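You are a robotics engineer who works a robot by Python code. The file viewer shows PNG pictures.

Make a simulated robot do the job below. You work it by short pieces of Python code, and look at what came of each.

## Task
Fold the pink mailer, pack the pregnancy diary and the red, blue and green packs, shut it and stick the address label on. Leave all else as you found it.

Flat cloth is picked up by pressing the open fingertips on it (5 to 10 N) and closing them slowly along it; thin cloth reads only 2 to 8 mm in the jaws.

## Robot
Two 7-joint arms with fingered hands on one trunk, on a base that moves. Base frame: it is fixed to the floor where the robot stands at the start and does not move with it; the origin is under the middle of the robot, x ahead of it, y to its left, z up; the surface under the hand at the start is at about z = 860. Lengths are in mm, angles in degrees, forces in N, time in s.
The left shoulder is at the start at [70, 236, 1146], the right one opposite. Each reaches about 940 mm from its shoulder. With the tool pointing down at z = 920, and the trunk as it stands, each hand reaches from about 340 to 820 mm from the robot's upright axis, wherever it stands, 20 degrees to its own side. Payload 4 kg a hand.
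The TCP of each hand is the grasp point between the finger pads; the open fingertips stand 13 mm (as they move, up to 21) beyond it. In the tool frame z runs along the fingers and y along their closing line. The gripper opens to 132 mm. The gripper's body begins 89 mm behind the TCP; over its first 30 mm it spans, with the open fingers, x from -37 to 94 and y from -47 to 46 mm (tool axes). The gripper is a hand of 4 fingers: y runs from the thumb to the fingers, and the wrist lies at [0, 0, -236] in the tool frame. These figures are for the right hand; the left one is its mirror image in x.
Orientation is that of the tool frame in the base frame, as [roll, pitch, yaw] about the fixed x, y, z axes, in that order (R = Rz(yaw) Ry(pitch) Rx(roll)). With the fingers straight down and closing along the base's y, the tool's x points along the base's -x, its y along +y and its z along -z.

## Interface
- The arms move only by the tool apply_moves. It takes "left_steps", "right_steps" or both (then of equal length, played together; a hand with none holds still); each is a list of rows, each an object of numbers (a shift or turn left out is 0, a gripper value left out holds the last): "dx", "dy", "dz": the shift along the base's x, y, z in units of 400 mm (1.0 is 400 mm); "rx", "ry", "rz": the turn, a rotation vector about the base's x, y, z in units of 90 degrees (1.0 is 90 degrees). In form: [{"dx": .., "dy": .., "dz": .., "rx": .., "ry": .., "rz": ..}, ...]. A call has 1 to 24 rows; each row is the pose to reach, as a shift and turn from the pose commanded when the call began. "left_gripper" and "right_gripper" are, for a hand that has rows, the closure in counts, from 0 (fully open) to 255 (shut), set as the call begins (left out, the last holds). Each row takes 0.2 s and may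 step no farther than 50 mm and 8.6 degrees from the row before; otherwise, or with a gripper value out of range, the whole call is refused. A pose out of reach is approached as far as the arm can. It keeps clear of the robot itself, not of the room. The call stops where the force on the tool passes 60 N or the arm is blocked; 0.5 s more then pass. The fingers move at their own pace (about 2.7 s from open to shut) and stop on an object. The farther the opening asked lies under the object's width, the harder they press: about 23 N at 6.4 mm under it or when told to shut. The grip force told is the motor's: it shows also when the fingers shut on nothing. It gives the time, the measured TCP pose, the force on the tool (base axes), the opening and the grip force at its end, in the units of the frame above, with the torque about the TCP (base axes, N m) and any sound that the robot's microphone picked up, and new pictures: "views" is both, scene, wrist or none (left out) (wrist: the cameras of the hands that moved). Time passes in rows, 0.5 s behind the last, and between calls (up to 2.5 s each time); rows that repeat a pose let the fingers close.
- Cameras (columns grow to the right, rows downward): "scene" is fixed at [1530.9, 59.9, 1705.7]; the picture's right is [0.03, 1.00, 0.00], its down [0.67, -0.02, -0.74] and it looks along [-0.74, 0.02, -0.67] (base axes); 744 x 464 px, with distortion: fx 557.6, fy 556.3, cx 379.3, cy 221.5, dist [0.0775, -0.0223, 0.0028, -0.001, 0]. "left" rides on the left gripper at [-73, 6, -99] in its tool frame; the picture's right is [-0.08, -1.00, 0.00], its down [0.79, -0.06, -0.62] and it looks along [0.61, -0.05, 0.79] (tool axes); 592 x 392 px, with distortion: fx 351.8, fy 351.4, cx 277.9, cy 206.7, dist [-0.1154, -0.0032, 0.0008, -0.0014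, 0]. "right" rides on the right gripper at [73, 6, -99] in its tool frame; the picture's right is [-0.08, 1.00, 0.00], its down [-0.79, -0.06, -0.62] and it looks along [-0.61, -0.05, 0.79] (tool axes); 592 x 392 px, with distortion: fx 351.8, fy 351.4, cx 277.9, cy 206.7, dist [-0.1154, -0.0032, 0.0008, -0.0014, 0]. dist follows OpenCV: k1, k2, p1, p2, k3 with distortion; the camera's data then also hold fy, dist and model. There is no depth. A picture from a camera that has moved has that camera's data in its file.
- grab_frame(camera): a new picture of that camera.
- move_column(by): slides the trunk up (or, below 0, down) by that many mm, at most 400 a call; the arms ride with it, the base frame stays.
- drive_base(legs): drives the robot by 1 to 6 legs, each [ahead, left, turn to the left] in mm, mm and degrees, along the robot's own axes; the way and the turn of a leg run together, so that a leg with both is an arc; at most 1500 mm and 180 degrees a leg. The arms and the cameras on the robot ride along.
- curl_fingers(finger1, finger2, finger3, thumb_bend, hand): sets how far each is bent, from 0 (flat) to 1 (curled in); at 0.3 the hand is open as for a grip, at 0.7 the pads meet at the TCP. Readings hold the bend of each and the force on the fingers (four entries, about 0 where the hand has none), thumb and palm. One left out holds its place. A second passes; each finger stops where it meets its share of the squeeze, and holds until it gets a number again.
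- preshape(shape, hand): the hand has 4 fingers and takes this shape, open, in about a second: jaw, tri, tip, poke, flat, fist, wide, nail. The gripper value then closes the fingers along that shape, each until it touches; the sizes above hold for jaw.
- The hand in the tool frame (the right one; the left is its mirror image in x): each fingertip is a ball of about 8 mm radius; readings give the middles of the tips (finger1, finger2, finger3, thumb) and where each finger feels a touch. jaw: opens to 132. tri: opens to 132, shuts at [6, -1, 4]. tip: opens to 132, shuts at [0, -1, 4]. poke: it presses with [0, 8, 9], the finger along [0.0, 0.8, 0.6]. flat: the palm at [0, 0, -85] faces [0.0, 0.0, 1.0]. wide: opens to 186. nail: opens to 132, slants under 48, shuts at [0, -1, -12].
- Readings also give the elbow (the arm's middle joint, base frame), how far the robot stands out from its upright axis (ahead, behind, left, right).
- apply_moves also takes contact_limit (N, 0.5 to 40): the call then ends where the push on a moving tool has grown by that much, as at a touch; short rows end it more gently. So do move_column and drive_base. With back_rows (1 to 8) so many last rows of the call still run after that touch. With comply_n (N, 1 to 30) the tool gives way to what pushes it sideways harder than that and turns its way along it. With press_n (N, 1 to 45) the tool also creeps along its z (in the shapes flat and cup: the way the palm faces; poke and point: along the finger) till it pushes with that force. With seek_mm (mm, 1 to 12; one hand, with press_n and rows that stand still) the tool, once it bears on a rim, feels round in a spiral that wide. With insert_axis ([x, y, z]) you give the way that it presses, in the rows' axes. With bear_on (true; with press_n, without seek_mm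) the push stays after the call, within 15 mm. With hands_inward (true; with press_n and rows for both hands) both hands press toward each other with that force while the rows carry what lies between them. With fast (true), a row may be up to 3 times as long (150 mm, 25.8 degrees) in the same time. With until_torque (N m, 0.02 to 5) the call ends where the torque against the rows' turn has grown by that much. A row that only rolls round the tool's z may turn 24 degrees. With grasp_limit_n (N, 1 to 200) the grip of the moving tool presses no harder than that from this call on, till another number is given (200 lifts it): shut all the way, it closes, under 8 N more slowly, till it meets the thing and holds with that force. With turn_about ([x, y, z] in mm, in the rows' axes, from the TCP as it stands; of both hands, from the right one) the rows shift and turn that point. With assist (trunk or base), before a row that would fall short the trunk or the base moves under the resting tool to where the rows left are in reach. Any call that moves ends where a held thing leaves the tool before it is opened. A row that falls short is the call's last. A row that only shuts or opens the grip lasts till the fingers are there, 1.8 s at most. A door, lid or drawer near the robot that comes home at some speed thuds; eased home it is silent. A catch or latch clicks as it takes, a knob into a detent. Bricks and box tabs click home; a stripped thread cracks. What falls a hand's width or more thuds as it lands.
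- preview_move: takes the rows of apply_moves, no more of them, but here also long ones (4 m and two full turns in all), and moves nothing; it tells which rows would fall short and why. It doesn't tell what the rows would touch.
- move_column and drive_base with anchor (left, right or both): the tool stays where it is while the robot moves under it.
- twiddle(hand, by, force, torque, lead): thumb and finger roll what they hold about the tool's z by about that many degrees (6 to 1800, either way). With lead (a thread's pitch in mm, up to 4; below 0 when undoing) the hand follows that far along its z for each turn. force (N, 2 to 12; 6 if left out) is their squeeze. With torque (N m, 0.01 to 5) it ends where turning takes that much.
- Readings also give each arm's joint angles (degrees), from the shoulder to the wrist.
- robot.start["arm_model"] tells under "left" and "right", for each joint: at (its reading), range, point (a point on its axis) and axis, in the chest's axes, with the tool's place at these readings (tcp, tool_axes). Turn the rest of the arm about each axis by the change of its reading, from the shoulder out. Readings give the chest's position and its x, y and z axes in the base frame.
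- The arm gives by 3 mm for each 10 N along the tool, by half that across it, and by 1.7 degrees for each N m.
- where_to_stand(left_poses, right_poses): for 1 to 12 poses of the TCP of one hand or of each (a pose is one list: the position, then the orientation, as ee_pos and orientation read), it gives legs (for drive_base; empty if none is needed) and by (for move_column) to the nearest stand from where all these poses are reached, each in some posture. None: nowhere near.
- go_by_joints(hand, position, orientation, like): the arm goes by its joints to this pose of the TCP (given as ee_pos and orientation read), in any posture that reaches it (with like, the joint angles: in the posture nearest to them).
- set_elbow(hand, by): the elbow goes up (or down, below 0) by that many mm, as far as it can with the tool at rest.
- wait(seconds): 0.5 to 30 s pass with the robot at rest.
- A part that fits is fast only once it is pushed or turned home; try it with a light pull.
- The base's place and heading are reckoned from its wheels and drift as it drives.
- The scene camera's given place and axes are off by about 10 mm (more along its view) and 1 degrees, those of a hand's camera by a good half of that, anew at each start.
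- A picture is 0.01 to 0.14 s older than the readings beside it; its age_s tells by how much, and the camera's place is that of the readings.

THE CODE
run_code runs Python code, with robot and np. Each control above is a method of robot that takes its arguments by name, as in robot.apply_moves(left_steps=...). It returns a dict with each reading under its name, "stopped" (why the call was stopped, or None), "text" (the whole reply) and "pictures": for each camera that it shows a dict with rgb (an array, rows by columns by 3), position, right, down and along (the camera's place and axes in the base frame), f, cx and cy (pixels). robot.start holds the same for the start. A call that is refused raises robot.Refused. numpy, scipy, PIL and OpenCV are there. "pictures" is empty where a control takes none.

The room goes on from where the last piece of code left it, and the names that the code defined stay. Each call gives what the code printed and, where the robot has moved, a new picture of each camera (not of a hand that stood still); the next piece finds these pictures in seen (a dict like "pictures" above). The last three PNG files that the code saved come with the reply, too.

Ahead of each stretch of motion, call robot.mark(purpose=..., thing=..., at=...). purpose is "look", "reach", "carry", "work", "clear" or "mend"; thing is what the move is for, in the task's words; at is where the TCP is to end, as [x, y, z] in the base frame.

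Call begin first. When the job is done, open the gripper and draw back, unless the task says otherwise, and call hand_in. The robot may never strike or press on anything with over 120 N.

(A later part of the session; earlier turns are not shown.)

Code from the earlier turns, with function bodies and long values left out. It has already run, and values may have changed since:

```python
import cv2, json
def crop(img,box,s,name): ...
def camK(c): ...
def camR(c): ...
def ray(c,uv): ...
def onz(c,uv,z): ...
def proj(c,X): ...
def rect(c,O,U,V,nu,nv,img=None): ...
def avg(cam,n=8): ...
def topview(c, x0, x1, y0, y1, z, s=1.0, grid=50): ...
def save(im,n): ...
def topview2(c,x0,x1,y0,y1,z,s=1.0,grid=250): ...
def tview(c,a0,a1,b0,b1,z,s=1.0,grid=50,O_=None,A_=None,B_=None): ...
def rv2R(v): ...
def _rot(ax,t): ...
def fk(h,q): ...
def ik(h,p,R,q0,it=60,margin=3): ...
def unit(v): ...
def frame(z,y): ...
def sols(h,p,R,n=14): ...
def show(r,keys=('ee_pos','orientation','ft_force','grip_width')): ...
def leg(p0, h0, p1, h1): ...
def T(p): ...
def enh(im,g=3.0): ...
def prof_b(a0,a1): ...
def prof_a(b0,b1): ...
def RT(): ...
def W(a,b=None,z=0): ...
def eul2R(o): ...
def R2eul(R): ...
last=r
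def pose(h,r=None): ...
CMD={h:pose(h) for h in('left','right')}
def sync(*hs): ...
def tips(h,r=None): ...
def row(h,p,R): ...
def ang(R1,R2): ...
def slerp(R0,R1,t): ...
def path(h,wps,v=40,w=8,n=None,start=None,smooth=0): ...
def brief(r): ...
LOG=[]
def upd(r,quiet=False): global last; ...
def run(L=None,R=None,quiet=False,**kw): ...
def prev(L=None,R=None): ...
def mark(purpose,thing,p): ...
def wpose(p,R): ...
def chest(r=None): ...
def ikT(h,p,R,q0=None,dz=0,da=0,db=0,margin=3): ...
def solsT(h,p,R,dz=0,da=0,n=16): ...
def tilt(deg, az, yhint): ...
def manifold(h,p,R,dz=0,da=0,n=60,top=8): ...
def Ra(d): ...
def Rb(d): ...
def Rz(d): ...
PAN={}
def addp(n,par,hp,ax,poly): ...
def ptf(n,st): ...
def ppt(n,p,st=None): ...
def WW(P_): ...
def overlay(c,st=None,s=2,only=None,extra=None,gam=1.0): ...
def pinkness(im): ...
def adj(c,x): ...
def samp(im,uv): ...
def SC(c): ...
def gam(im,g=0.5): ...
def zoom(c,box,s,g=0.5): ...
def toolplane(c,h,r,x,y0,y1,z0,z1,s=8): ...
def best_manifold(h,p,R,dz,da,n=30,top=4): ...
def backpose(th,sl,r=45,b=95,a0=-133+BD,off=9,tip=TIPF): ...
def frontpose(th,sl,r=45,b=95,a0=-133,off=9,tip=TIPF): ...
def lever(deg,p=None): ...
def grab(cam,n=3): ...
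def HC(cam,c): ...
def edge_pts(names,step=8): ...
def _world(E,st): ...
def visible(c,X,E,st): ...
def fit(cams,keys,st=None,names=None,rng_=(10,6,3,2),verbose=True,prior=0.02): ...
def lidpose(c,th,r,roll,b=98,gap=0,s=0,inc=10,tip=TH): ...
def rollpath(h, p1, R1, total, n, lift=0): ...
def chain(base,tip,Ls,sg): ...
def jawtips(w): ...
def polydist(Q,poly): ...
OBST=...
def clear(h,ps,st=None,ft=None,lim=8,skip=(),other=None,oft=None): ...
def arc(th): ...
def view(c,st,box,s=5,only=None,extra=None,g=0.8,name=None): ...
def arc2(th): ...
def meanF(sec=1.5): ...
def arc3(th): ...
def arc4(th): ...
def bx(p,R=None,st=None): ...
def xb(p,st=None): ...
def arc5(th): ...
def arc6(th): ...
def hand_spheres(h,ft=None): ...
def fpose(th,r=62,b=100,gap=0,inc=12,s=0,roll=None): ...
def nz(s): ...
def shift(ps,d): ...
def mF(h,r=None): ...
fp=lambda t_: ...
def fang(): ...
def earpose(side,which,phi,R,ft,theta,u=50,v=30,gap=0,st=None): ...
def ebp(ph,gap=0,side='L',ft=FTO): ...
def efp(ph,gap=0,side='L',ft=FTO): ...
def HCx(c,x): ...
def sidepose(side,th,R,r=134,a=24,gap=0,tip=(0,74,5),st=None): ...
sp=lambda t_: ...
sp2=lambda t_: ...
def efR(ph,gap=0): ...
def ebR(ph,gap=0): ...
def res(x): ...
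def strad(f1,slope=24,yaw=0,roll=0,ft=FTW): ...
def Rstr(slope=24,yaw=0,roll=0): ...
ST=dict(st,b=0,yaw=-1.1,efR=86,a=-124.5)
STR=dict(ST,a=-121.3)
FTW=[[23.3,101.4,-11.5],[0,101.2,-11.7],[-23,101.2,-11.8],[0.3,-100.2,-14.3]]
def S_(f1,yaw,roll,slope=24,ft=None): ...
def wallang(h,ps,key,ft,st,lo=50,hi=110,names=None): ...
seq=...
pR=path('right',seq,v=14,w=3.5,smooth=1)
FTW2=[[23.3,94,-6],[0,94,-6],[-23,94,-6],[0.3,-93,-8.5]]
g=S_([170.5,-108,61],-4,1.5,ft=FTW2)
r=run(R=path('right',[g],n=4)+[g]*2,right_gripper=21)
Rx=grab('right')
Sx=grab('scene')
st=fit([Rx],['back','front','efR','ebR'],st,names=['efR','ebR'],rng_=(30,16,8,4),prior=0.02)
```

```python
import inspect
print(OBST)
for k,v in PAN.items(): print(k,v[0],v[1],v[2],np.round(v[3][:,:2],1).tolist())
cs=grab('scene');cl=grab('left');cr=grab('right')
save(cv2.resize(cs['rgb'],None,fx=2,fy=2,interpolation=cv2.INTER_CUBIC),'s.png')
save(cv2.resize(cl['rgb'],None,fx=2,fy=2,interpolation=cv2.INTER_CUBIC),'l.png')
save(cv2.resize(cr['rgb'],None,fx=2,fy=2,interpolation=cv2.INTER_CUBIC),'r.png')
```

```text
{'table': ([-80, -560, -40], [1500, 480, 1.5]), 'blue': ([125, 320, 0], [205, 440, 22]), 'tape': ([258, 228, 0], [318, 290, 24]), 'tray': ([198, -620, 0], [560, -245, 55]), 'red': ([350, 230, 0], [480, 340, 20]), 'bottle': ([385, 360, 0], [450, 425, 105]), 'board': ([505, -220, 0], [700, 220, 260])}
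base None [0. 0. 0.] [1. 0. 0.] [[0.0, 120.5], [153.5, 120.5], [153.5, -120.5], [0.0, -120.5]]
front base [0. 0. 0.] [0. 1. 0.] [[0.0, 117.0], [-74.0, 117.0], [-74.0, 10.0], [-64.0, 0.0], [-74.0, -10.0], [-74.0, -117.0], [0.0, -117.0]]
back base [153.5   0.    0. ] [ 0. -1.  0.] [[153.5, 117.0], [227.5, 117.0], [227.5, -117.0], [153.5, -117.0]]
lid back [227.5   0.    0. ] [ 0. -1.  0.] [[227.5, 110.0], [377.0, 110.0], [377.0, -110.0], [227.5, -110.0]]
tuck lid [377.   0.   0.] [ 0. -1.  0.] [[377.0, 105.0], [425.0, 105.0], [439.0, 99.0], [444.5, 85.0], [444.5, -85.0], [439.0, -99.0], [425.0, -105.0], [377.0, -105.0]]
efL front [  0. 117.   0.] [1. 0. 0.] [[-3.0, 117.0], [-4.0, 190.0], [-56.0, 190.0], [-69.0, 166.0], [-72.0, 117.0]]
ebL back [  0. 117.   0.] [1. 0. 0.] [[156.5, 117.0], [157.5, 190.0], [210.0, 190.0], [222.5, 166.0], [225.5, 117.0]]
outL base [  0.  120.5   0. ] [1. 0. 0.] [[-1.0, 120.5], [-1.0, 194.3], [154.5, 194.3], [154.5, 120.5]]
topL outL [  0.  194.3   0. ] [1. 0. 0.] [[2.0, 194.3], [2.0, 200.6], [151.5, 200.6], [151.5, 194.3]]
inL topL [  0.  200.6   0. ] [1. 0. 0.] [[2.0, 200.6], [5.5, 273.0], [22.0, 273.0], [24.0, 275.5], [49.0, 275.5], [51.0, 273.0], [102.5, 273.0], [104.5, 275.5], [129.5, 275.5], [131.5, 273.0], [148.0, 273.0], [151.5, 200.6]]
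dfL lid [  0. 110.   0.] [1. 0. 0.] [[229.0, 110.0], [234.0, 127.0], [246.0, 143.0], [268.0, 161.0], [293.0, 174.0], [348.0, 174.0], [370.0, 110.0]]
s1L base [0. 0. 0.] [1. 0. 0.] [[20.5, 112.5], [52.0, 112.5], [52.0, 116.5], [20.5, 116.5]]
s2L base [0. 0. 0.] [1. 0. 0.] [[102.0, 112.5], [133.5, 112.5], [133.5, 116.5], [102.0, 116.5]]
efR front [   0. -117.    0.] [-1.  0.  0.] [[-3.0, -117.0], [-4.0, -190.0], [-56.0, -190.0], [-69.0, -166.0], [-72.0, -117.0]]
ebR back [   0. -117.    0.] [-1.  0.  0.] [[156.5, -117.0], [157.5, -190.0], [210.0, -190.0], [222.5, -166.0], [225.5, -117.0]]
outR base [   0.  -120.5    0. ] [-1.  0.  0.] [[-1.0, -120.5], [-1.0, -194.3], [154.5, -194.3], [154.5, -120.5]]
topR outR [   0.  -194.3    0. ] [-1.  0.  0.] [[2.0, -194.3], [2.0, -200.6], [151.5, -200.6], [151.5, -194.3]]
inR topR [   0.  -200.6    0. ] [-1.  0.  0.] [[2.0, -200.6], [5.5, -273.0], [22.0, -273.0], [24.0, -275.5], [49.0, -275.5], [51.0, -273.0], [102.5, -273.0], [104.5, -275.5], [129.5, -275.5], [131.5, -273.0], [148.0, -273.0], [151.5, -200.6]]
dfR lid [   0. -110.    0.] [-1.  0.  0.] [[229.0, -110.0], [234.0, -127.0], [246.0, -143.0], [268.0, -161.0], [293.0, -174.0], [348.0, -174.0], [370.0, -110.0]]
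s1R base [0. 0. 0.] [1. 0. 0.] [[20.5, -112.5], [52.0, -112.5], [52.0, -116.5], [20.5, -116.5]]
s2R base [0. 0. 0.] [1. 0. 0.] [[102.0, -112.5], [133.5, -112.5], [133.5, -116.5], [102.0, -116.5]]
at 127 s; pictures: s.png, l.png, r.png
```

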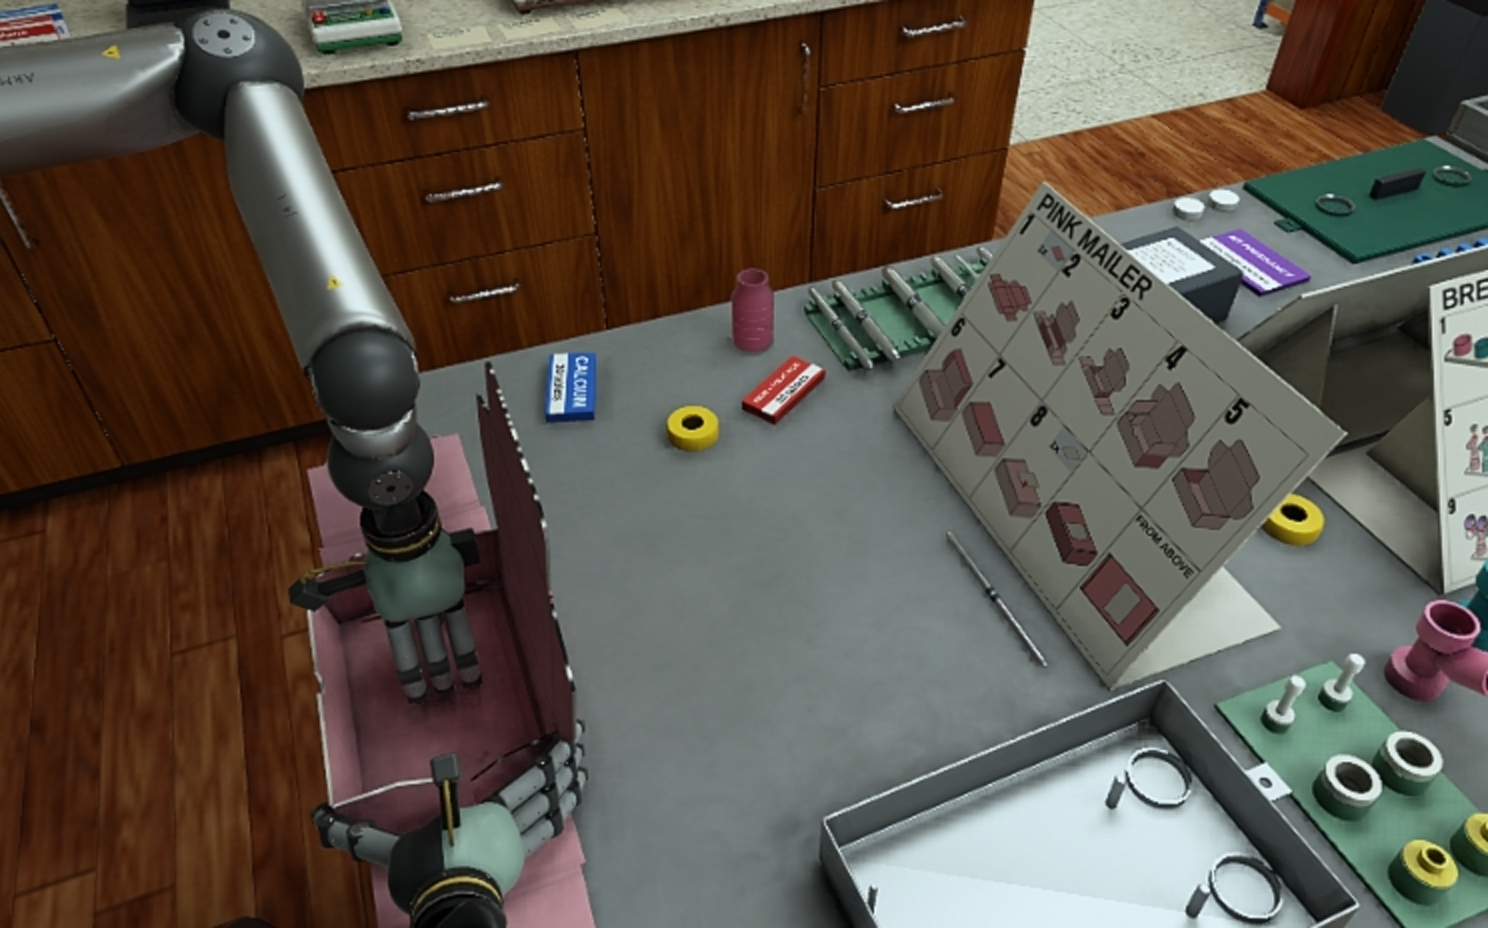

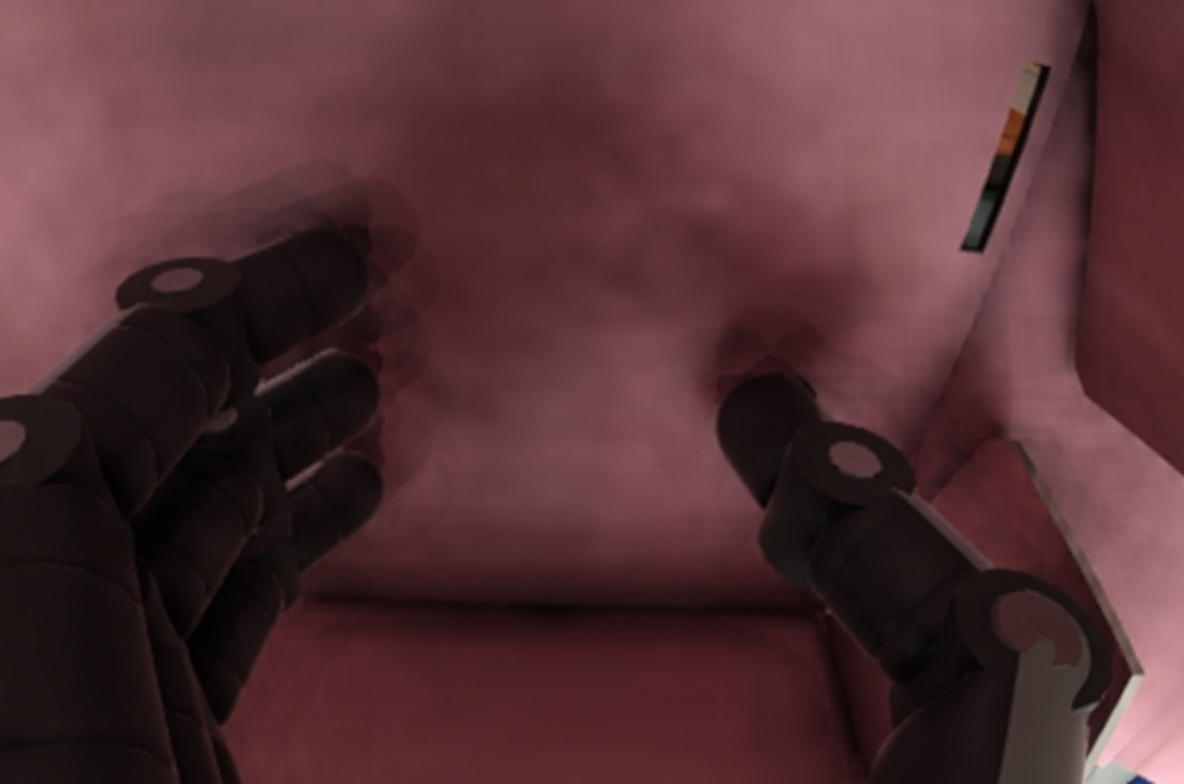

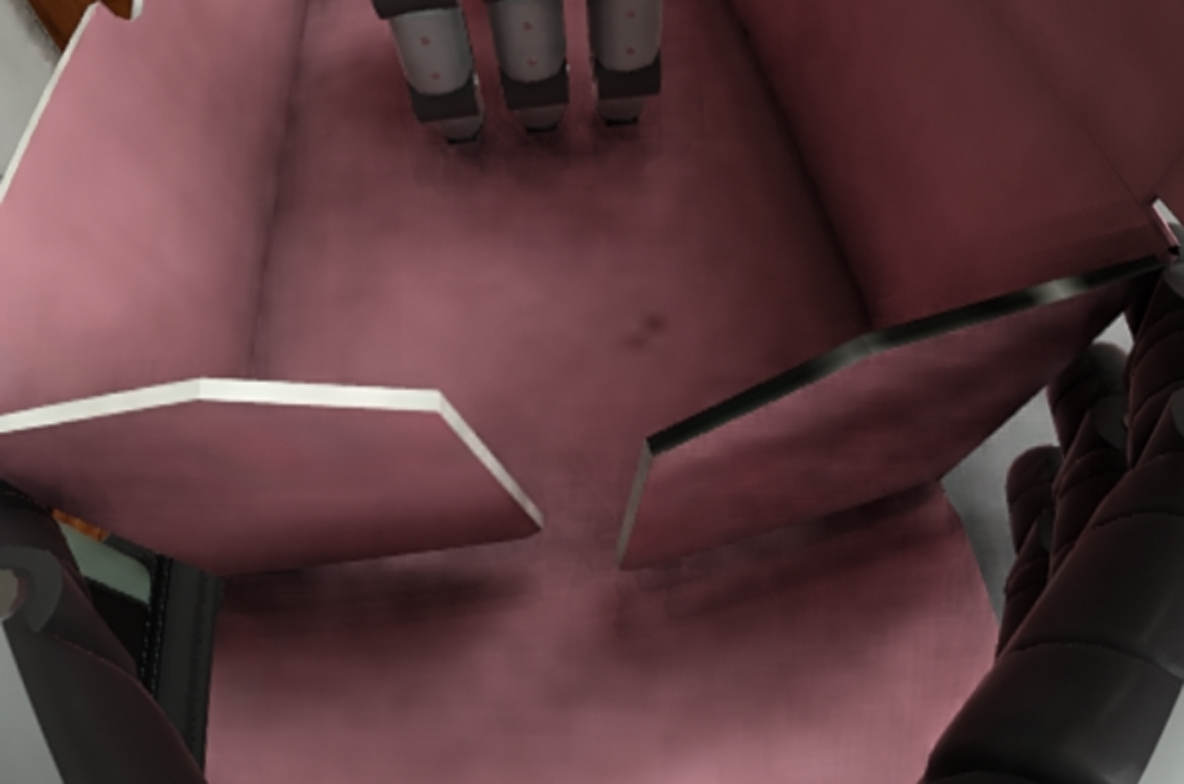

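```python
brief(last)
print({k:last[k] for k in last if k.startswith('left') or k.startswith('right')})
ST.update(back=85,front=81.5); STR.update(back=85,front=81.5)
s1=fit([cs],['front','back','lid','outL'],ST)
s2=fit([cr],['a','front','back','efR','ebR'],STR)
view(cs,s1,(130,150,330,464),s=3,name='s.png');
save(overlay(cr,s2),'r.png'); save(overlay(cl,s1,gam=0.7),'l.png')
```

```text
t=127.1 stopped: None {'left_mean force': [0.54, -0.27, 13.44], 'left_still pressing with': 15, 'left_touch': [[-22.8, 38.3, 14.4], [0.2, 39.1, 13.9], [23.6, 40.5, 13.8], [-0.4, -43.8, 12.6]], 'right_mean force': [1.93, -0.11, -1.86], 'right_touch': [[24.9, 86.4, -16.9], None, None, [3.8, -82.7, -26.2]], "right joints allow a turn about the tool's z of": [50.0, -320.0]}
  L p [-40.7  40.9  16.6] z [-0.0, -0.01, -1.0] y [-0.03, -1.0, 0.01] F [-0.5 -1.3 13.2] w 60.1 g 0.0 ff [5.2, 4.6, 2.3, 0.0, 0.9, 0.1] q [91, 15, -116, 102, -63, -4, 85]
  R p [ -48.7 -105.7   37.5] z [0.08, 0.91, -0.4] y [1.0, -0.1, -0.02] F [-1.1 -2.3 -1.2] w 175.9 g 5.0 ff [1.0, 0.0, 0.0, 0.1, 2.4, 0.0] q [40, 62, -78, 103, -24, 28, 128]
{'left_ee_pos': [878.6, -198.0, 876.6], 'left_orientation': [179.4, 0.0, 109.4], 'left_ft_force': [1.4, 0.0, 13.2], 'left_mean force': [0.54, -0.27, 13.44], 'left_still pressing with': 15, 'left_moment': [0.12, -0.42, 0.0], 'left_grip_width': 60.1, 'left_grip_force': 0.0, 'left_shape': 'jaw', 'left_bend': [0.52, 0.52, 0.51, 0.52], 'left_finger forces': [5.2, 4.6, 2.3, 0.0, 0.9, 0.1], 'left_fingertips': [[-22.8, 38.0, 4.5], [0.3, 38.3, 5.5], [22.9, 39.5, 4.8], [0.0, -38.9, 3.0]], 'left_touch': [[-22.8, 38.3, 14.4], [0.2, 39.1, 13.9], [23.6, 40.5, 13.8], [-0.4, -43.8, 12.6]], 'left_joint angles': [91.3, 14.7, -116.5, 102.5, -63.4, -4.3, 84.8], 'left_elbow': [653.4, -321.6, 1316.5], 'right_ee_pos':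 [1018.3, -152.7, 897.5], 'right_orientation': [-177.2, -66.2, -167.1], 'right_ft_force': [2.5, -0.2, -1.2], 'right_mean force': [1.93, -0.11, -1.86], 'right_moment': [0.09, 0.08, 0.07], 'right_grip_width': 175.9, 'right_grip_force': 5.0, 'right_shape': 'wide', 'right_bend': [0.08, 0.11, 0.11, 0.0], 'right_finger forces': [1.0, 0.0, 0.0, 0.1, 2.4, 0.0], 'right_fingertips': [[23.6, 96.9, -9.3], [-0.3, 94.8, -7.4], [-23.2, 94.0, -7.1], [0.6, -96.7, -11.5]], 'right_touch': [[24.9, 86.4, -16.9], None, None, [3.8, -82.7, -26.2]], 'right_joint angles': [40.5, 61.7, -77.5, 102.7, -23.8, 27.6, 127.5], 'right_elbow': [1500.1, -224.5, 1181.8], "right joints allow a turn about the tool's z of": [50.0, -320.0]}
{'front': 78.9, 'back': 76.3, 'lid': 12.6, 'outL': 41.7} n 307 med 0.46
{'a': -123.3, 'front': 83.0, 'back': 82.1, 'efR': 86.3, 'ebR': 78.3} n 105 med 0.38
at 127 s; pictures: s.png, r.png, l.png
```

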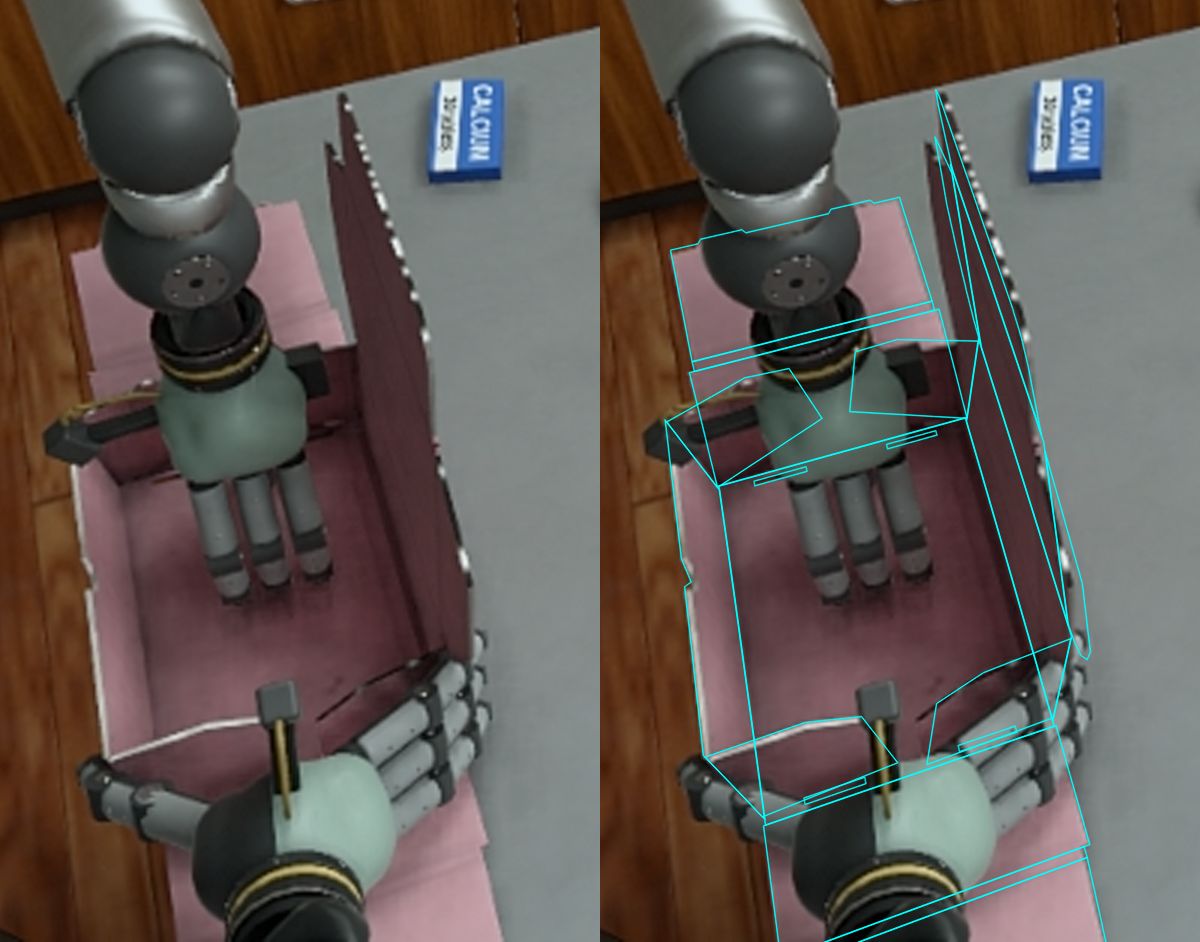

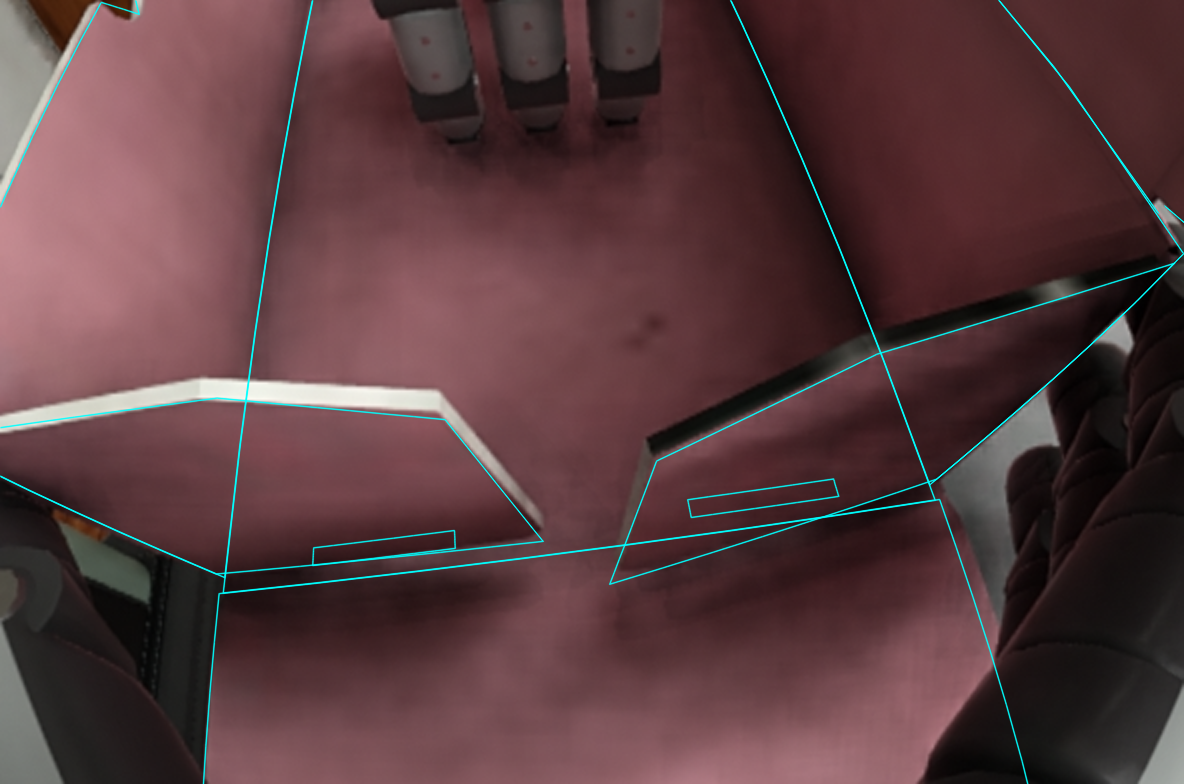

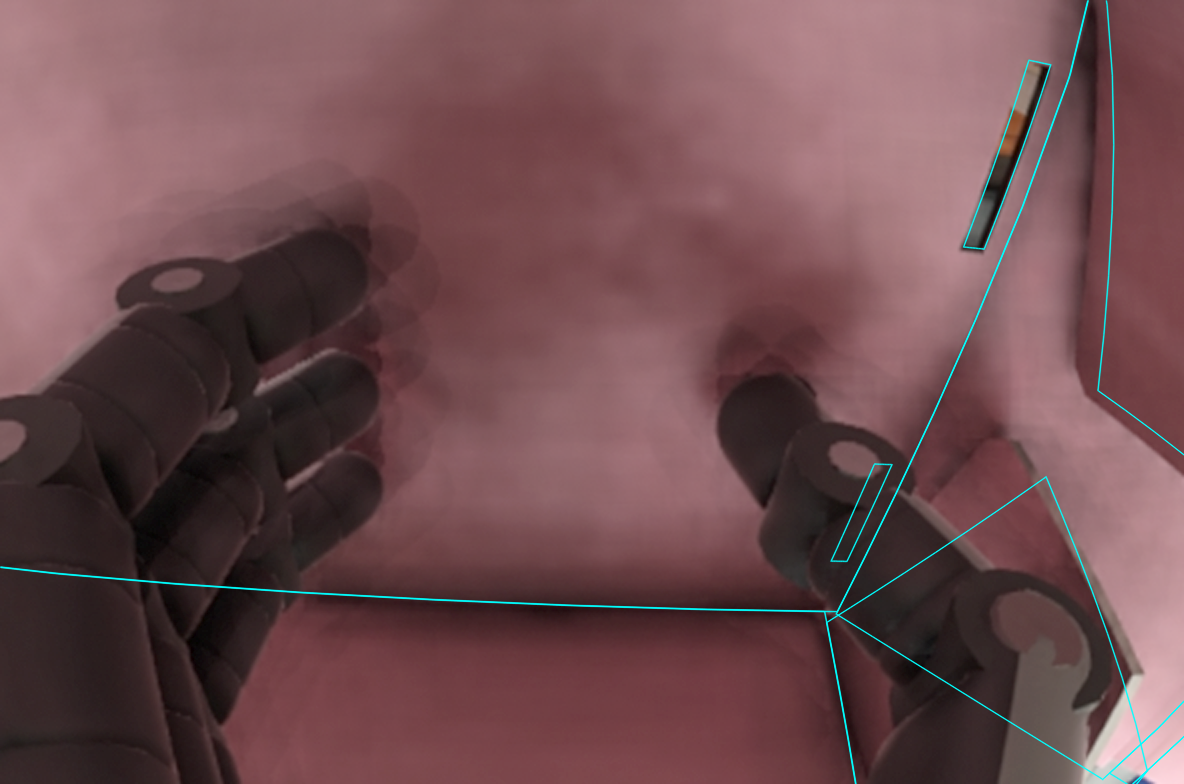

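```python
for r in LOG[-8:]:
    print(r['t'],r['right_shape'],r['right_grip_width'],r['right_grip_force'],r['right_bend'],r['right_fingertips'],r['right_finger forces'])
for j in robot.start['arm_model']['left']['joints'] if isinstance(robot.start['arm_model']['left'],dict) and 'joints' in robot.start['arm_model']['left'] else []:
    print(j.get('range'))
print(robot.start['arm_model']['left'].keys())
p,R=pose('right')
for t in last['right_touch']:
    if t: print('touch box frame',xb(p+R@np.array(t),STR).round(1))
print('tips',[xb(x,STR).round(1).tolist() for x in tips('right')])
print(CMD['right'][0],CMD['left'][0])
```

```text
106.6 jaw 132.1 0.1 [0.3, 0.3, 0.3, 0.29] [[23.5, 74.3, 4.7], [-0.5, 74.4, 4.9], [-22.8, 73.9, 5.3], [-0.2, -75.2, 4.2]] [0.0, 0.1, 0.0, 0.0, 0.1, 0.1]
111.0 jaw 131.3 0.1 [0.3, 0.3, 0.3, 0.29] [[22.5, 72.8, 5.9], [-0.1, 73.4, 6.2], [-22.8, 73.9, 5.3], [-0.2, -75.2, 4.2]] [0.6, 0.0, 0.0, 0.0, 0.0, 0.1]
113.9 jaw 131.5 0.2 [0.3, 0.3, 0.3, 0.29] [[22.9, 73.5, 5.5], [-0.1, 73.4, 6.2], [-22.8, 73.9, 5.3], [-0.2, -75.2, 4.2]] [0.2, 0.0, 0.0, 0.0, 0.0, 0.0]
117.5 jaw 131.7 0.1 [0.3, 0.3, 0.29, 0.29] [[22.9, 73.5, 5.5], [-0.1, 73.4, 6.2], [-22.5, 74.6, 5.5], [-0.2, -75.2, 4.2]] [0.0, 0.1, 0.6, 0.0, 0.0, 0.0]
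121.0 jaw 132.2 0.1 [0.3, 0.3, 0.3, 0.29] [[22.8, 74.6, 5.9], [-0.1, 73.4, 6.2], [-23.4, 73.8, 6.0], [-0.2, -75.2, 4.2]] [0.0, 0.1, 0.0, 0.1, 0.0, 0.1]
121.9 wide 184.1 0.1 [0.02, 0.03, 0.03, 0.0] [[23.5, 101.8, -11.1], [0.0, 101.0, -11.9], [-22.9, 101.2, -11.8], [0.5, -99.9, -14.3]] [0.0, 0.0, 0.1, 0.1, 0.1, 0.1]
125.4 wide 185.0 0.1 [0.0, 0.03, 0.03, 0.0] [[23.0, 103.5, -13.6], [0.0, 101.0, -11.9], [-22.9, 101.2, -11.8], [0.5, -101.8, -15.8]] [2.0, 0.0, 0.1, 0.1, 0.1, 0.1]
127.1 wide 175.9 5.0 [0.08, 0.11, 0.11, 0.0] [[23.6, 96.9, -9.3], [-0.3, 94.8, -7.4], [-23.2, 94.0, -7.1], [0.6, -96.7, -11.5]] [1.0, 0.0, 0.0, 0.1, 2.4, 0.0]
dict_keys(['at', 'range', 'point', 'axis', 'slides', 'tcp', 'tool_axes'])
touch box frame [ 160.9 -116.6   65.4]
touch box frame [  -9.3 -120.2   53.2]
tips [[171.8, -111.0, 60.9], [168.7, -118.6, 38.3], [166.7, -127.5, 17.3], [-22.4, -106.9, 44.6]]
[ -47.4 -105.8   39.5] [-41.2  41.8  17. ]
at 127 s; pictures: none, as the robot has not moved
```

```python
ST.update(back=86,front=86,lid=0,outL=44,efL=72,ebL=76)
def jt(w): return [[-23,w/2+8,5],[0,w/2+8,5],[23,w/2+8,5],[0,-w/2-9,4]]
def Rside(t,s=1):
    t=np.radians(t); return frame([0,-s*np.sin(t),-np.cos(t)],[0,-s*np.cos(t),np.sin(t)])
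def FP(b,z,t,w=46,a=77,s=1,st=None):
    R=Rside(t,s); return bx(np.array([a,s*b,z])-R@np.array([0,w/2+8,5]),R,st)
def onwall(th,r,d=9.7):
    t=np.radians(th); return 120.5+r*np.cos(t)+d*np.sin(t), 2.5+r*np.sin(t)-d*np.cos(t)
print(np.array(robot.start['arm_model']['left']['range']).round())
for t in (45,50,55,60,65,70):
    for r_ in (132,142):
        ps=FP(*onwall(44,r_,11),t); print(t,r_,clear('left',ps,ft=jt(46),lim=3))
wps=[FP(18,95,3,a=80),FP(140,150,22),FP(243,138,48),FP(*onwall(44,156,18),57),FP(*onwall(44,140,12),58)]
P1=path('left',wps,v=45,w=8,smooth=2)
q=last['left_joint angles']
for ps in P1:
    q,ep,er,pts=ikT('left',*ps,q0=q)
    print(xb(ps[0]).round(),q.round(),round(ep,1),round(er,1),clear('left',ps,ft=jt(46),lim=10,other=pose('right')))
prev(L=P1)
```

```text
[[ -66.  170.]
 [ -23.  147.]
 [-147.  147.]
 [   2.  144.]
 [ -84.   84.]
 [-115.  115.]
 [-172.  172.]]
45 132 inL/f1:-7.6 inL/f2:-7.6 inL/f3:-7.6 inL/f1.tip:1.4 inL/f2.tip:1.4 inL/f3.tip:1.4
45 142 inL/f1:-6.7 inL/f2:-6.7 inL/f3:-6.7 inL/f1.tip:1.4 inL/f2.tip:1.4 inL/f3.tip:1.4
50 132 inL/f1:-8.8 inL/f2:-8.8 inL/f3:-8.8 inL/f1.tip:1.4 inL/f2.tip:1.4 inL/f3.tip:1.4
50 142 inL/f1:-6.5 inL/f2:-6.5 inL/f3:-6.5 inL/f1.tip:1.4 inL/f2.tip:1.4 inL/f3.tip:1.4
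55 132 inL/f1:-10.1 inL/f2:-10.1 inL/f3:-10.1 inL/f1.tip:1.4 inL/f2.tip:1.4 inL/f3.tip:1.4
55 142 inL/f1:-5.8 inL/f2:-5.8 inL/f3:-5.8 inL/f1.tip:1.4 inL/f2.tip:1.4 inL/f3.tip:1.4
60 132 inL/f1:-9.5 inL/f2:-9.5 inL/f3:-9.5 inL/f1.tip:1.4 inL/f2.tip:1.4 inL/f3.tip:1.4
60 142 inL/f3:-4.9 inL/f1:-4.8 inL/f2:-4.8 inL/f1.tip:1.4 inL/f2.tip:1.4 inL/f3.tip:1.4
65 132 inL/f1:-8.1 inL/f2:-8.1 inL/f3:-8.1 inL/f1.tip:1.4 inL/f2.tip:1.4 inL/f3.tip:1.4
65 142 inL/f3:-4.0 inL/f1:-3.7 inL/f2:-3.6 inL/f1.tip:1.4 inL/f2.tip:1.4 inL/f3.tip:1.4
70 132 inL/f1:-6.6 inL/f2:-6.6 inL/f3:-6.6 inL/f1.tip:1.4 inL/f2.tip:1.4 inL/f3.tip:1.4
70 142 inL/f3:-2.9 inL/f1:-2.6 inL/f2:-2.6 inL/f1.tip:1.4 inL/f2.tip:1.4 inL/f3.tip:1.4
[81. 50. 57.] [  95.   19. -114.  107.  -65.   -2.   86.] 0.0 0.0 
[80. 65. 90.] [  99.   24. -112.  112.  -66.    1.   86.] 0.0 0.0 
[ 79.  94. 113.] [ 100.   35. -111.  117.  -63.    2.   80.] 0.1 0.0 
[ 78. 131. 127.] [ 101.   47. -112.  120.  -59.    5.   72.] 0.1 0.0 
[ 77. 168. 135.] [ 101.   57. -112.  121.  -56.   10.   63.] 0.1 0.0 
[ 77. 199. 134.] [ 100.   66. -113.  118.  -52.   16.   53.] 0.1 0.0 inL/thumb.tip:-2.3 inL/thumb:-2.2
[ 77. 227. 127.] [  97.   72. -114.  114.  -48.   24.   44.] 0.1 0.0 inL/thumb.tip:9.7
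[ 77. 248. 114.] [  93.   74. -116.  108.  -43.   32.   37.] 0.1 0.0 
[ 77. 256.  94.] [  88.   74. -117.  101.  -35.   41.   34.] 0.1 0.0 inL/f3.tip:-2.8 inL/f1.tip:-2.4 inL/f2.tip:-2.3 inL/f3:5.2 inL/f1:5.4 inL/f2:6.6
[ 77. 250.  67.] [  81.   71. -118.   96.  -26.   46.   33.] 0.0 0.0 inL/f1:-6.9 inL/f2:-6.9 inL/f3:-6.9 inL/f1.tip:2.4 inL/f2.tip:2.4 inL/f3.tip:2.4
every row is in reach
left fingertips at the last pose, as now bent (base frame): [[716.0, -289.0, 951.0], [708.0, -267.0, 951.0], [700.0, -245.0, 951.0], [667.0, -282.0, 887.0]]
at 127 s; pictures: scene
```

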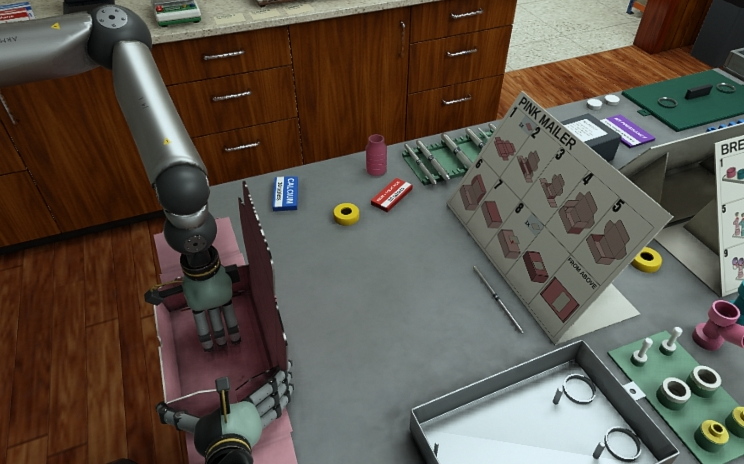

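```python
wps=[FP(18,95,3,a=80),FP(135,158,22),FP(215,165,42),FP(256,128,54),FP(*onwall(44,150,24),58),FP(*onwall(44,138,18),58)]
P1=path('left',wps,v=46,w=8,smooth=1)
for ps in P1: print(xb(ps[0]).round(),clear('left',ps,ft=jt(46),lim=10,other=pose('right')))
mark('work','pink mailer: front and back walls',CMD['right'][0])
Rr=[shift(CMD['right'],[1.2,0,0])]
run(R=Rr*2,right_gripper=33)
cs=grab('scene');cr=grab('right')
s2=fit([cr],['front','back','efR','ebR'],dict(STR,a=-122.3,front=86,back=86))
p,R=pose('right')
for t in last['right_touch']:
    if t: print('touch box frame',xb(p+R@np.array(t),STR).round(1))
save(overlay(cr,s2),'r.png')
```

```text
[81. 48. 61.] 
[80. 64. 96.] 
[ 79.  98. 120.] 
[ 78. 137. 137.] 
[ 77. 174. 147.] 
[ 77. 205. 149.] inL/thumb.tip:10.0
[ 77. 234. 143.] 
[ 77. 257. 124.] 
[ 77. 266.  95.] inL/f3.tip:5.1 inL/f1.tip:5.3 inL/f2.tip:6.9
[ 77. 253.  62.] inL/f1:-3.0 inL/f2:-3.0 inL/f3:-3.0 inL/f1.tip:8.4 inL/f2.tip:8.4 inL/f3.tip:8.4
t=127.8 stopped: None {'left_still pressing with': 15, 'left_touch': [[-23.3, 38.1, 13.6], [-0.4, 38.5, 14.1], [23.2, 39.9, 14.3], [-1.0, -43.2, 13.7]], 'right_touch': [[25.3, 84.7, -16.1], None, None, [3.7, -82.7, -25.6]], "right joints allow a turn about the tool's z of": [50.0, -320.0]}
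  L p [-40.7  40.8  16.9] z [0.0, -0.0, -1.0] y [-0.03, -1.0, 0.0] F [-0.4 -1.4 14.6] w 59.5 g 0.0 ff [3.7, 1.1, 5.6, 0.0, 5.0, 0.0] q [91, 14, -116, 102, -64, -4, 85]
  R p [ -47.8 -106.3   39.1] z [0.08, 0.91, -0.4] y [0.99, -0.1, -0.02] F [-1.3 -0.  -0.7] w 176.3 g 4.9 ff [0.9, 0.0, 0.1, 0.1, 1.8, 0.1] q [41, 62, -77, 103, -24, 28, 128]
{'front': 83.2, 'back': 83.6, 'efR': 84.8, 'ebR': 77.1} n 108 med 0.49
touch box frame [ 160.2 -116.    67. ]
touch box frame [  -8.3 -120.2   54.5]
at 128 s; pictures: scene, r.png
```

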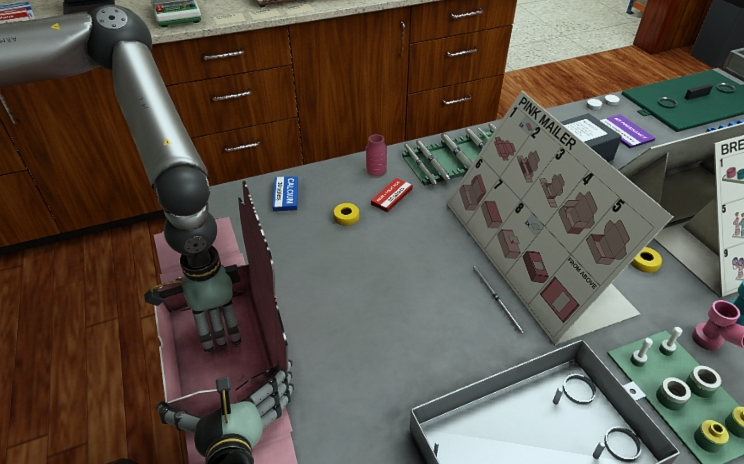

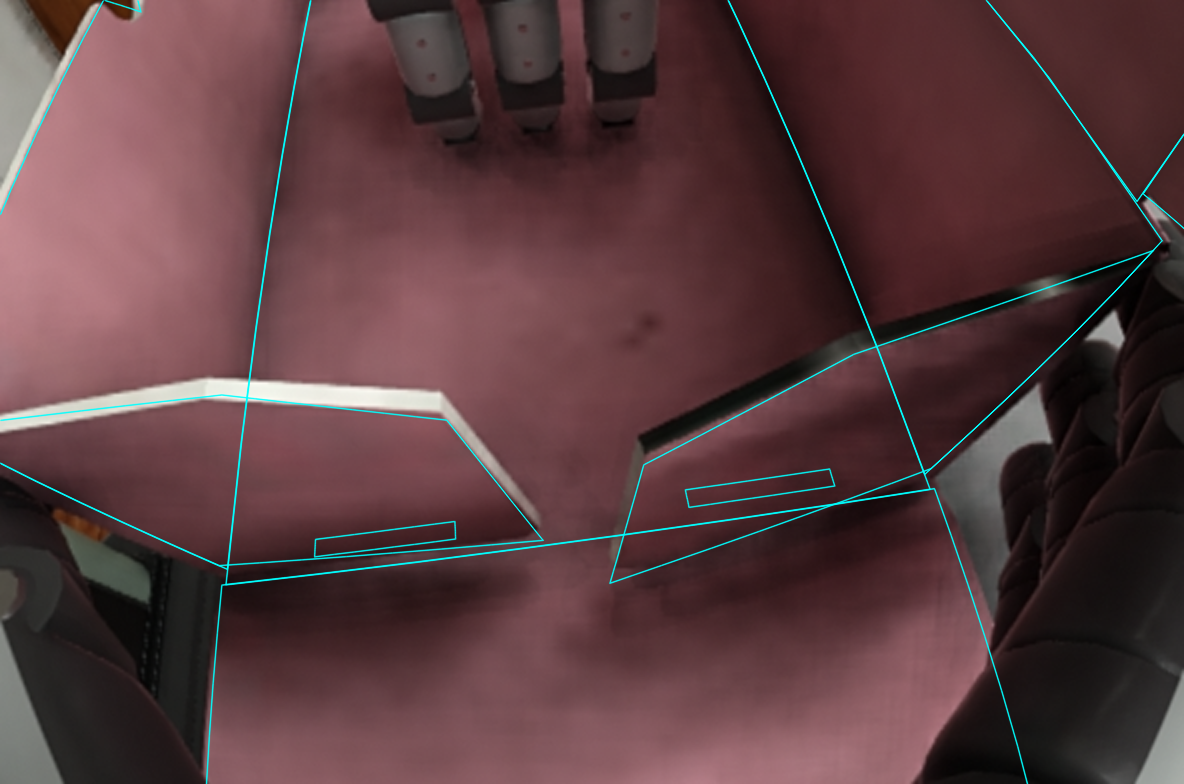

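```python
print(last['text'])
print(LOG[-2]['text'])
for r in LOG:
    t=r.get('text','')
    if 'limit' in t: print(r['t'],[s for s in t.split('\n') if 'limit' in s][:2])
```

```text
t: 127.8
left_ee_pos: [878.7, -198.0, 876.9]
left_orientation: [179.9, -0.2, 109.5]
left_ft_force: [1.5, 0.1, 14.6]
left_still pressing with: 15
left_moment: [0.09, -0.2, 0.06]
left_grip_width: 59.5
left_grip_force: 0.0
left_shape: jaw
left_bend: [0.52, 0.52, 0.51, 0.52]
left_finger forces: [3.7, 1.1, 5.6, 0.0, 5.0, 0.0]
left_fingertips: [[-22.8, 38.0, 4.5], [0.3, 38.3, 5.5], [22.9, 39.5, 4.8], [0.8, -39.0, 3.9]]
left_touch: [[-23.3, 38.1, 13.6], [-0.4, 38.5, 14.1], [23.2, 39.9, 14.3], [-1.0, -43.2, 13.7]]
left_joint angles: [91.3, 14.4, -116.5, 102.3, -63.7, -4.3, 85.0]
left_elbow: [653.5, -318.7, 1320.0]
right_ee_pos: [1018.5, -151.7, 899.1]
right_orientation: [-177.1, -66.1, -167.2]
right_ft_force: [0.5, -1.2, -0.7]
right_moment: [0.04, 0.06, -0.02]
right_grip_width: 176.3
right_grip_force: 4.9
right_shape: wide
right_bend: [0.09, 0.12, 0.12, 0.0]
right_finger forces: [0.9, 0.0, 0.1, 0.1, 1.8, 0.1]
right_fingertips: [[23.2, 96.5, -8.7], [0.4, 92.8, -6.1], [-23.1, 92.8, -7.4], [0.6, -96.7, -11.5]]
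right_touch: [[25.3, 84.7, -16.1], -, -, [3.7, -82.7, -25.6]]
right_joint angles: [40.6, 61.6, -77.4, 102.6, -23.9, 27.7, 127.6]
right_elbow: [1497.6, -227.3, 1180.9]
right joints allow a turn about the tool's z of: [50.0, -320.0]
trunk travel left (down, up): [-803.0, 137.0]
robot x, y, heading: [1078.0, -599.7, 111.1]
stands out: [549.0, 288.0, 361.0, 604.0]
chest position: [1079.7, -598.1, 1324.0]
chest axes: [[-0.3594, 0.9332, -0.0019], [-0.9332, -0.3594, 0.0016], [0.0008, 0.0024, 1.0]]
t: 127.1
left_ee_pos: [878.6, -198.0, 876.6]
left_orientation: [179.4, 0.0, 109.4]
left_ft_force: [1.4, 0.0, 13.2]
left_mean force: [0.54, -0.27, 13.44]
left_still pressing with: 15
left_moment: [0.12, -0.42, 0.0]
left_grip_width: 60.1
left_grip_force: 0.0
left_shape: jaw
left_bend: [0.52, 0.52, 0.51, 0.52]
left_finger forces: [5.2, 4.6, 2.3, 0.0, 0.9, 0.1]
left_fingertips: [[-22.8, 38.0, 4.5], [0.3, 38.3, 5.5], [22.9, 39.5, 4.8], [0.0, -38.9, 3.0]]
left_touch: [[-22.8, 38.3, 14.4], [0.2, 39.1, 13.9], [23.6, 40.5, 13.8], [-0.4, -43.8, 12.6]]
left_joint angles: [91.3, 14.7, -116.5, 102.5, -63.4, -4.3, 84.8]
left_elbow: [653.4, -321.6, 1316.5]
right_ee_pos: [1018.3, -152.7, 897.5]
right_orientation: [-177.2, -66.2, -167.1]
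right_ft_force: [2.5, -0.2, -1.2]
right_mean force: [1.93, -0.11, -1.86]
right_moment: [0.09, 0.08, 0.07]
right_grip_width: 175.9
right_grip_force: 5.0
right_shape: wide
right_bend: [0.08, 0.11, 0.11, 0.0]
right_finger forces: [1.0, 0.0, 0.0, 0.1, 2.4, 0.0]
right_fingertips: [[23.6, 96.9, -9.3], [-0.3, 94.8, -7.4], [-23.2, 94.0, -7.1], [0.6, -96.7, -11.5]]
right_touch: [[24.9, 86.4, -16.9], -, -, [3.8, -82.7, -26.2]]
right_joint angles: [40.5, 61.7, -77.5, 102.7, -23.8, 27.6, 127.5]
right_elbow: [1500.1, -224.5, 1181.8]
right joints allow a turn about the tool's z of: [50.0, -320.0]
trunk travel left (down, up): [-803.0, 137.0]
robot x, y, heading: [1078.0, -599.7, 111.1]
stands out: [549.0, 288.0, 364.0, 604.0]
chest position: [1079.5, -597.6, 1324.0]
chest axes: [[-0.3594, 0.9332, -0.0023], [-0.9332, -0.3594, 0.0016], [0.0006, 0.0028, 1.0]]
at 128 s; pictures: none, as the robot has not moved
```

```python
run(R=[CMD['right']]*3,right_gripper=26,grasp_limit_n=12)
cr=grab('right')
s2=fit([cr],['front','back','efR','ebR'],dict(STR,a=-122.3,front=86,back=86))
p,R=pose('right')
print(last['right_fingertips'])
for t in last['right_touch']:
    if t: print('touch box frame',xb(p+R@np.array(t),STR).round(1))
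save(overlay(cr,s2),'r.png')
```

```text
t=128.5 stopped: None {'left_mean force': [1.58, -0.53, 14.92], 'left_still pressing with': 15, 'left_touch': [[-23.8, 37.3, 15.0], [0.3, 37.9, 15.6], [23.5, 39.8, 15.0], [0.2, -44.2, 13.8]], 'right_mean force': [1.13, -0.39, -1.43], 'right_touch': [[24.7, 84.8, -15.3], None, None, [4.1, -83.3, -26.8]], "right joints allow a turn about the tool's z of": [50.0, -320.0]}
  L p [-40.7  40.7  16.9] z [-0.0, -0.01, -1.0] y [-0.03, -1.0, 0.01] F [-1.6 -1.1 15.2] w 60.6 g 0.1 ff [5.7, 5.7, 1.6, 0.0, 2.2, 0.1] q [91, 15, -116, 102, -64, -4, 85]
  R p [ -47.6 -106.2   39.1] z [0.08, 0.91, -0.4] y [0.99, -0.1, -0.02] F [-0.6 -1.  -1.5] w 176.3 g 4.9 ff [0.7, 0.0, 0.1, 0.1, 2.0, 0.1] q [41, 62, -77, 102, -24, 28, 128]
{'front': 83.4, 'back': 83.9, 'efR': 84.7, 'ebR': 77.1} n 115 med 0.53
[[23.2, 96.5, -8.7], [0.4, 92.8, -6.1], [-23.1, 92.8, -7.4], [0.6, -96.7, -11.5]]
touch box frame [ 160.6 -115.5   66.1]
touch box frame [  -8.8 -121.    55.5]
at 129 s; pictures: scene, r.png
```

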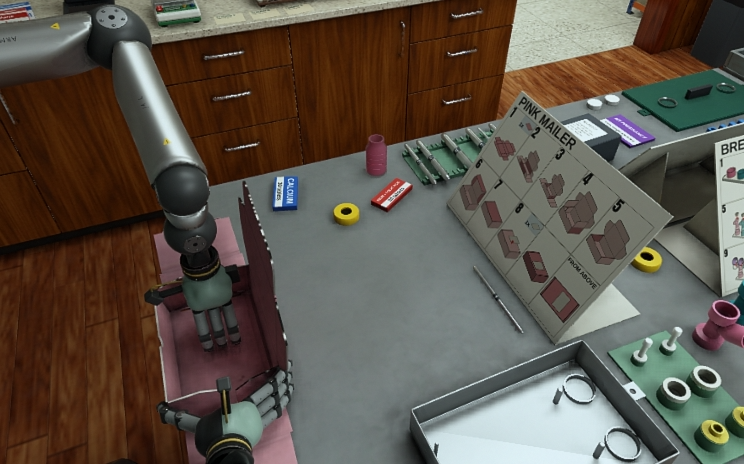

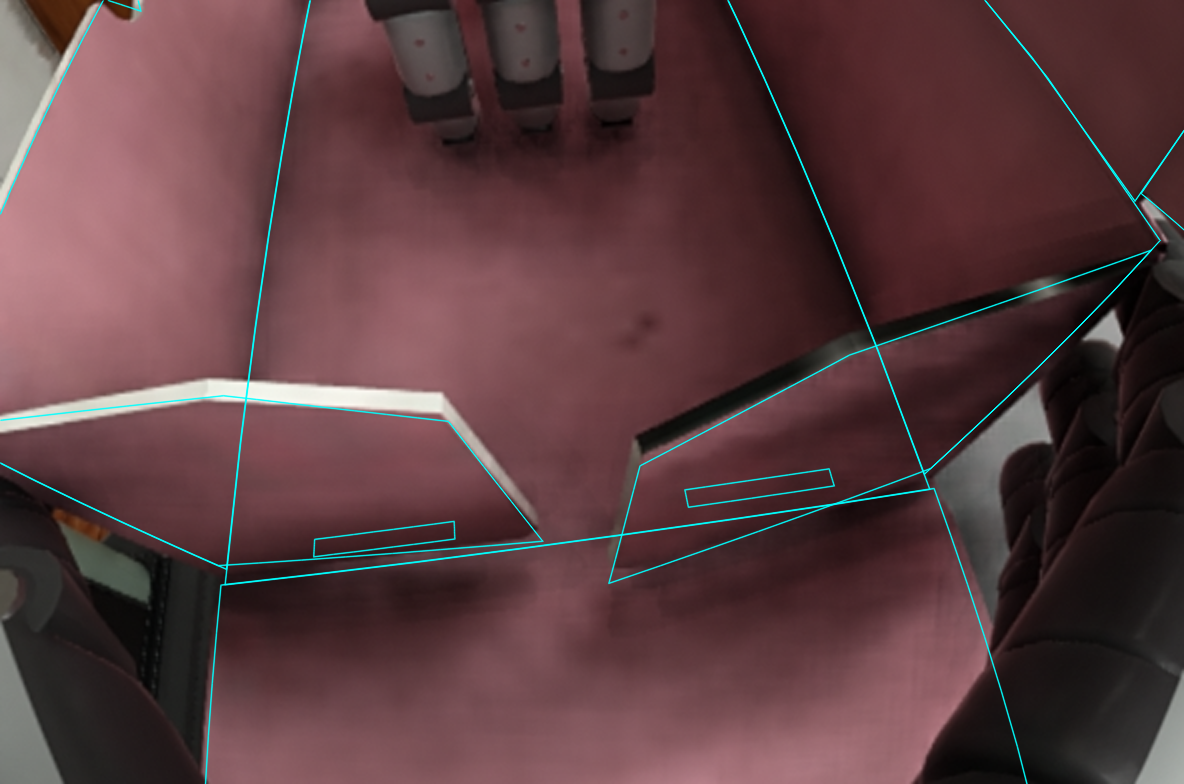

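```python
ST.update(front=83.5,back=84); STR.update(front=83.5,back=84,a=-122.3)
wps=[FP(18,95,3,a=80),FP(135,158,22),FP(215,165,42),FP(258,128,54),FP(*onwall(44,152,26),58),FP(*onwall(44,140,25),58)]
P1=path('left',wps,v=44,w=8,smooth=1)
P1=[shift(p,[0,0,6]) for p in P1]
mark('reach','pink mailer: left side wall',P1[-1][0])
run(L=P1,left_gripper=int(255*(1-46/132)))
print(P1[-1][0]); sync('left')
cs=grab('scene');cl=grab('left');cr=grab('right')
s1=fit([cs,cl],['a','b','yaw','front','back','outL'],ST)
view(cs,s1,(130,130,330,464),s=3,name='s.png');
save(overlay(cl,s1,gam=0.7),'l.png')
s2=fit([cr],['a','b','yaw','front','back','efR','ebR'],STR)
save(overlay(cr,s2),'r.png')
```

```text
t=131.1 stopped: None {'right_touch': [[24.5, 82.3, -9.3], [1.8, 81.9, 0.3], None, [2.1, -79.5, -17.6]], "left joints allow a turn about the tool's z of": [210.0, -150.0]}
  L p [-42.6 259.3  56.4] z [-0.02, -0.84, -0.54] y [-0.0, -0.54, 0.84] F [ 0.8  0.  -0.4] w 45.9 g 0.1 ff [0.1, 0.0, 0.1, 0.0, 0.0, 0.1] q [80, 71, -118, 95, -26, 46, 32]
  R p [ -46.7 -105.6   38.6] z [0.08, 0.91, -0.41] y [0.99, -0.1, -0.02] F [-1.1 -1.4  1.5] w 164.8 g 1.3 ff [0.7, 0.7, 0.0, 0.0, 1.2, 0.1] q [40, 62, -78, 102, -24, 28, 128]
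[-42.5 257.7  64.1]
{'a': -121.1, 'b': 6.8, 'yaw': -1.7, 'front': 82.4, 'back': 86.7, 'outL': 44.5} n 546 med 0.65
{'a': -121.8, 'b': -2.7, 'yaw': -0.5, 'front': 87.7, 'back': 84.5, 'efR': 88.9, 'ebR': 82.2} n 90 med 0.19
at 131 s; pictures: scene, right, left, s.png, l.png, r.png
```

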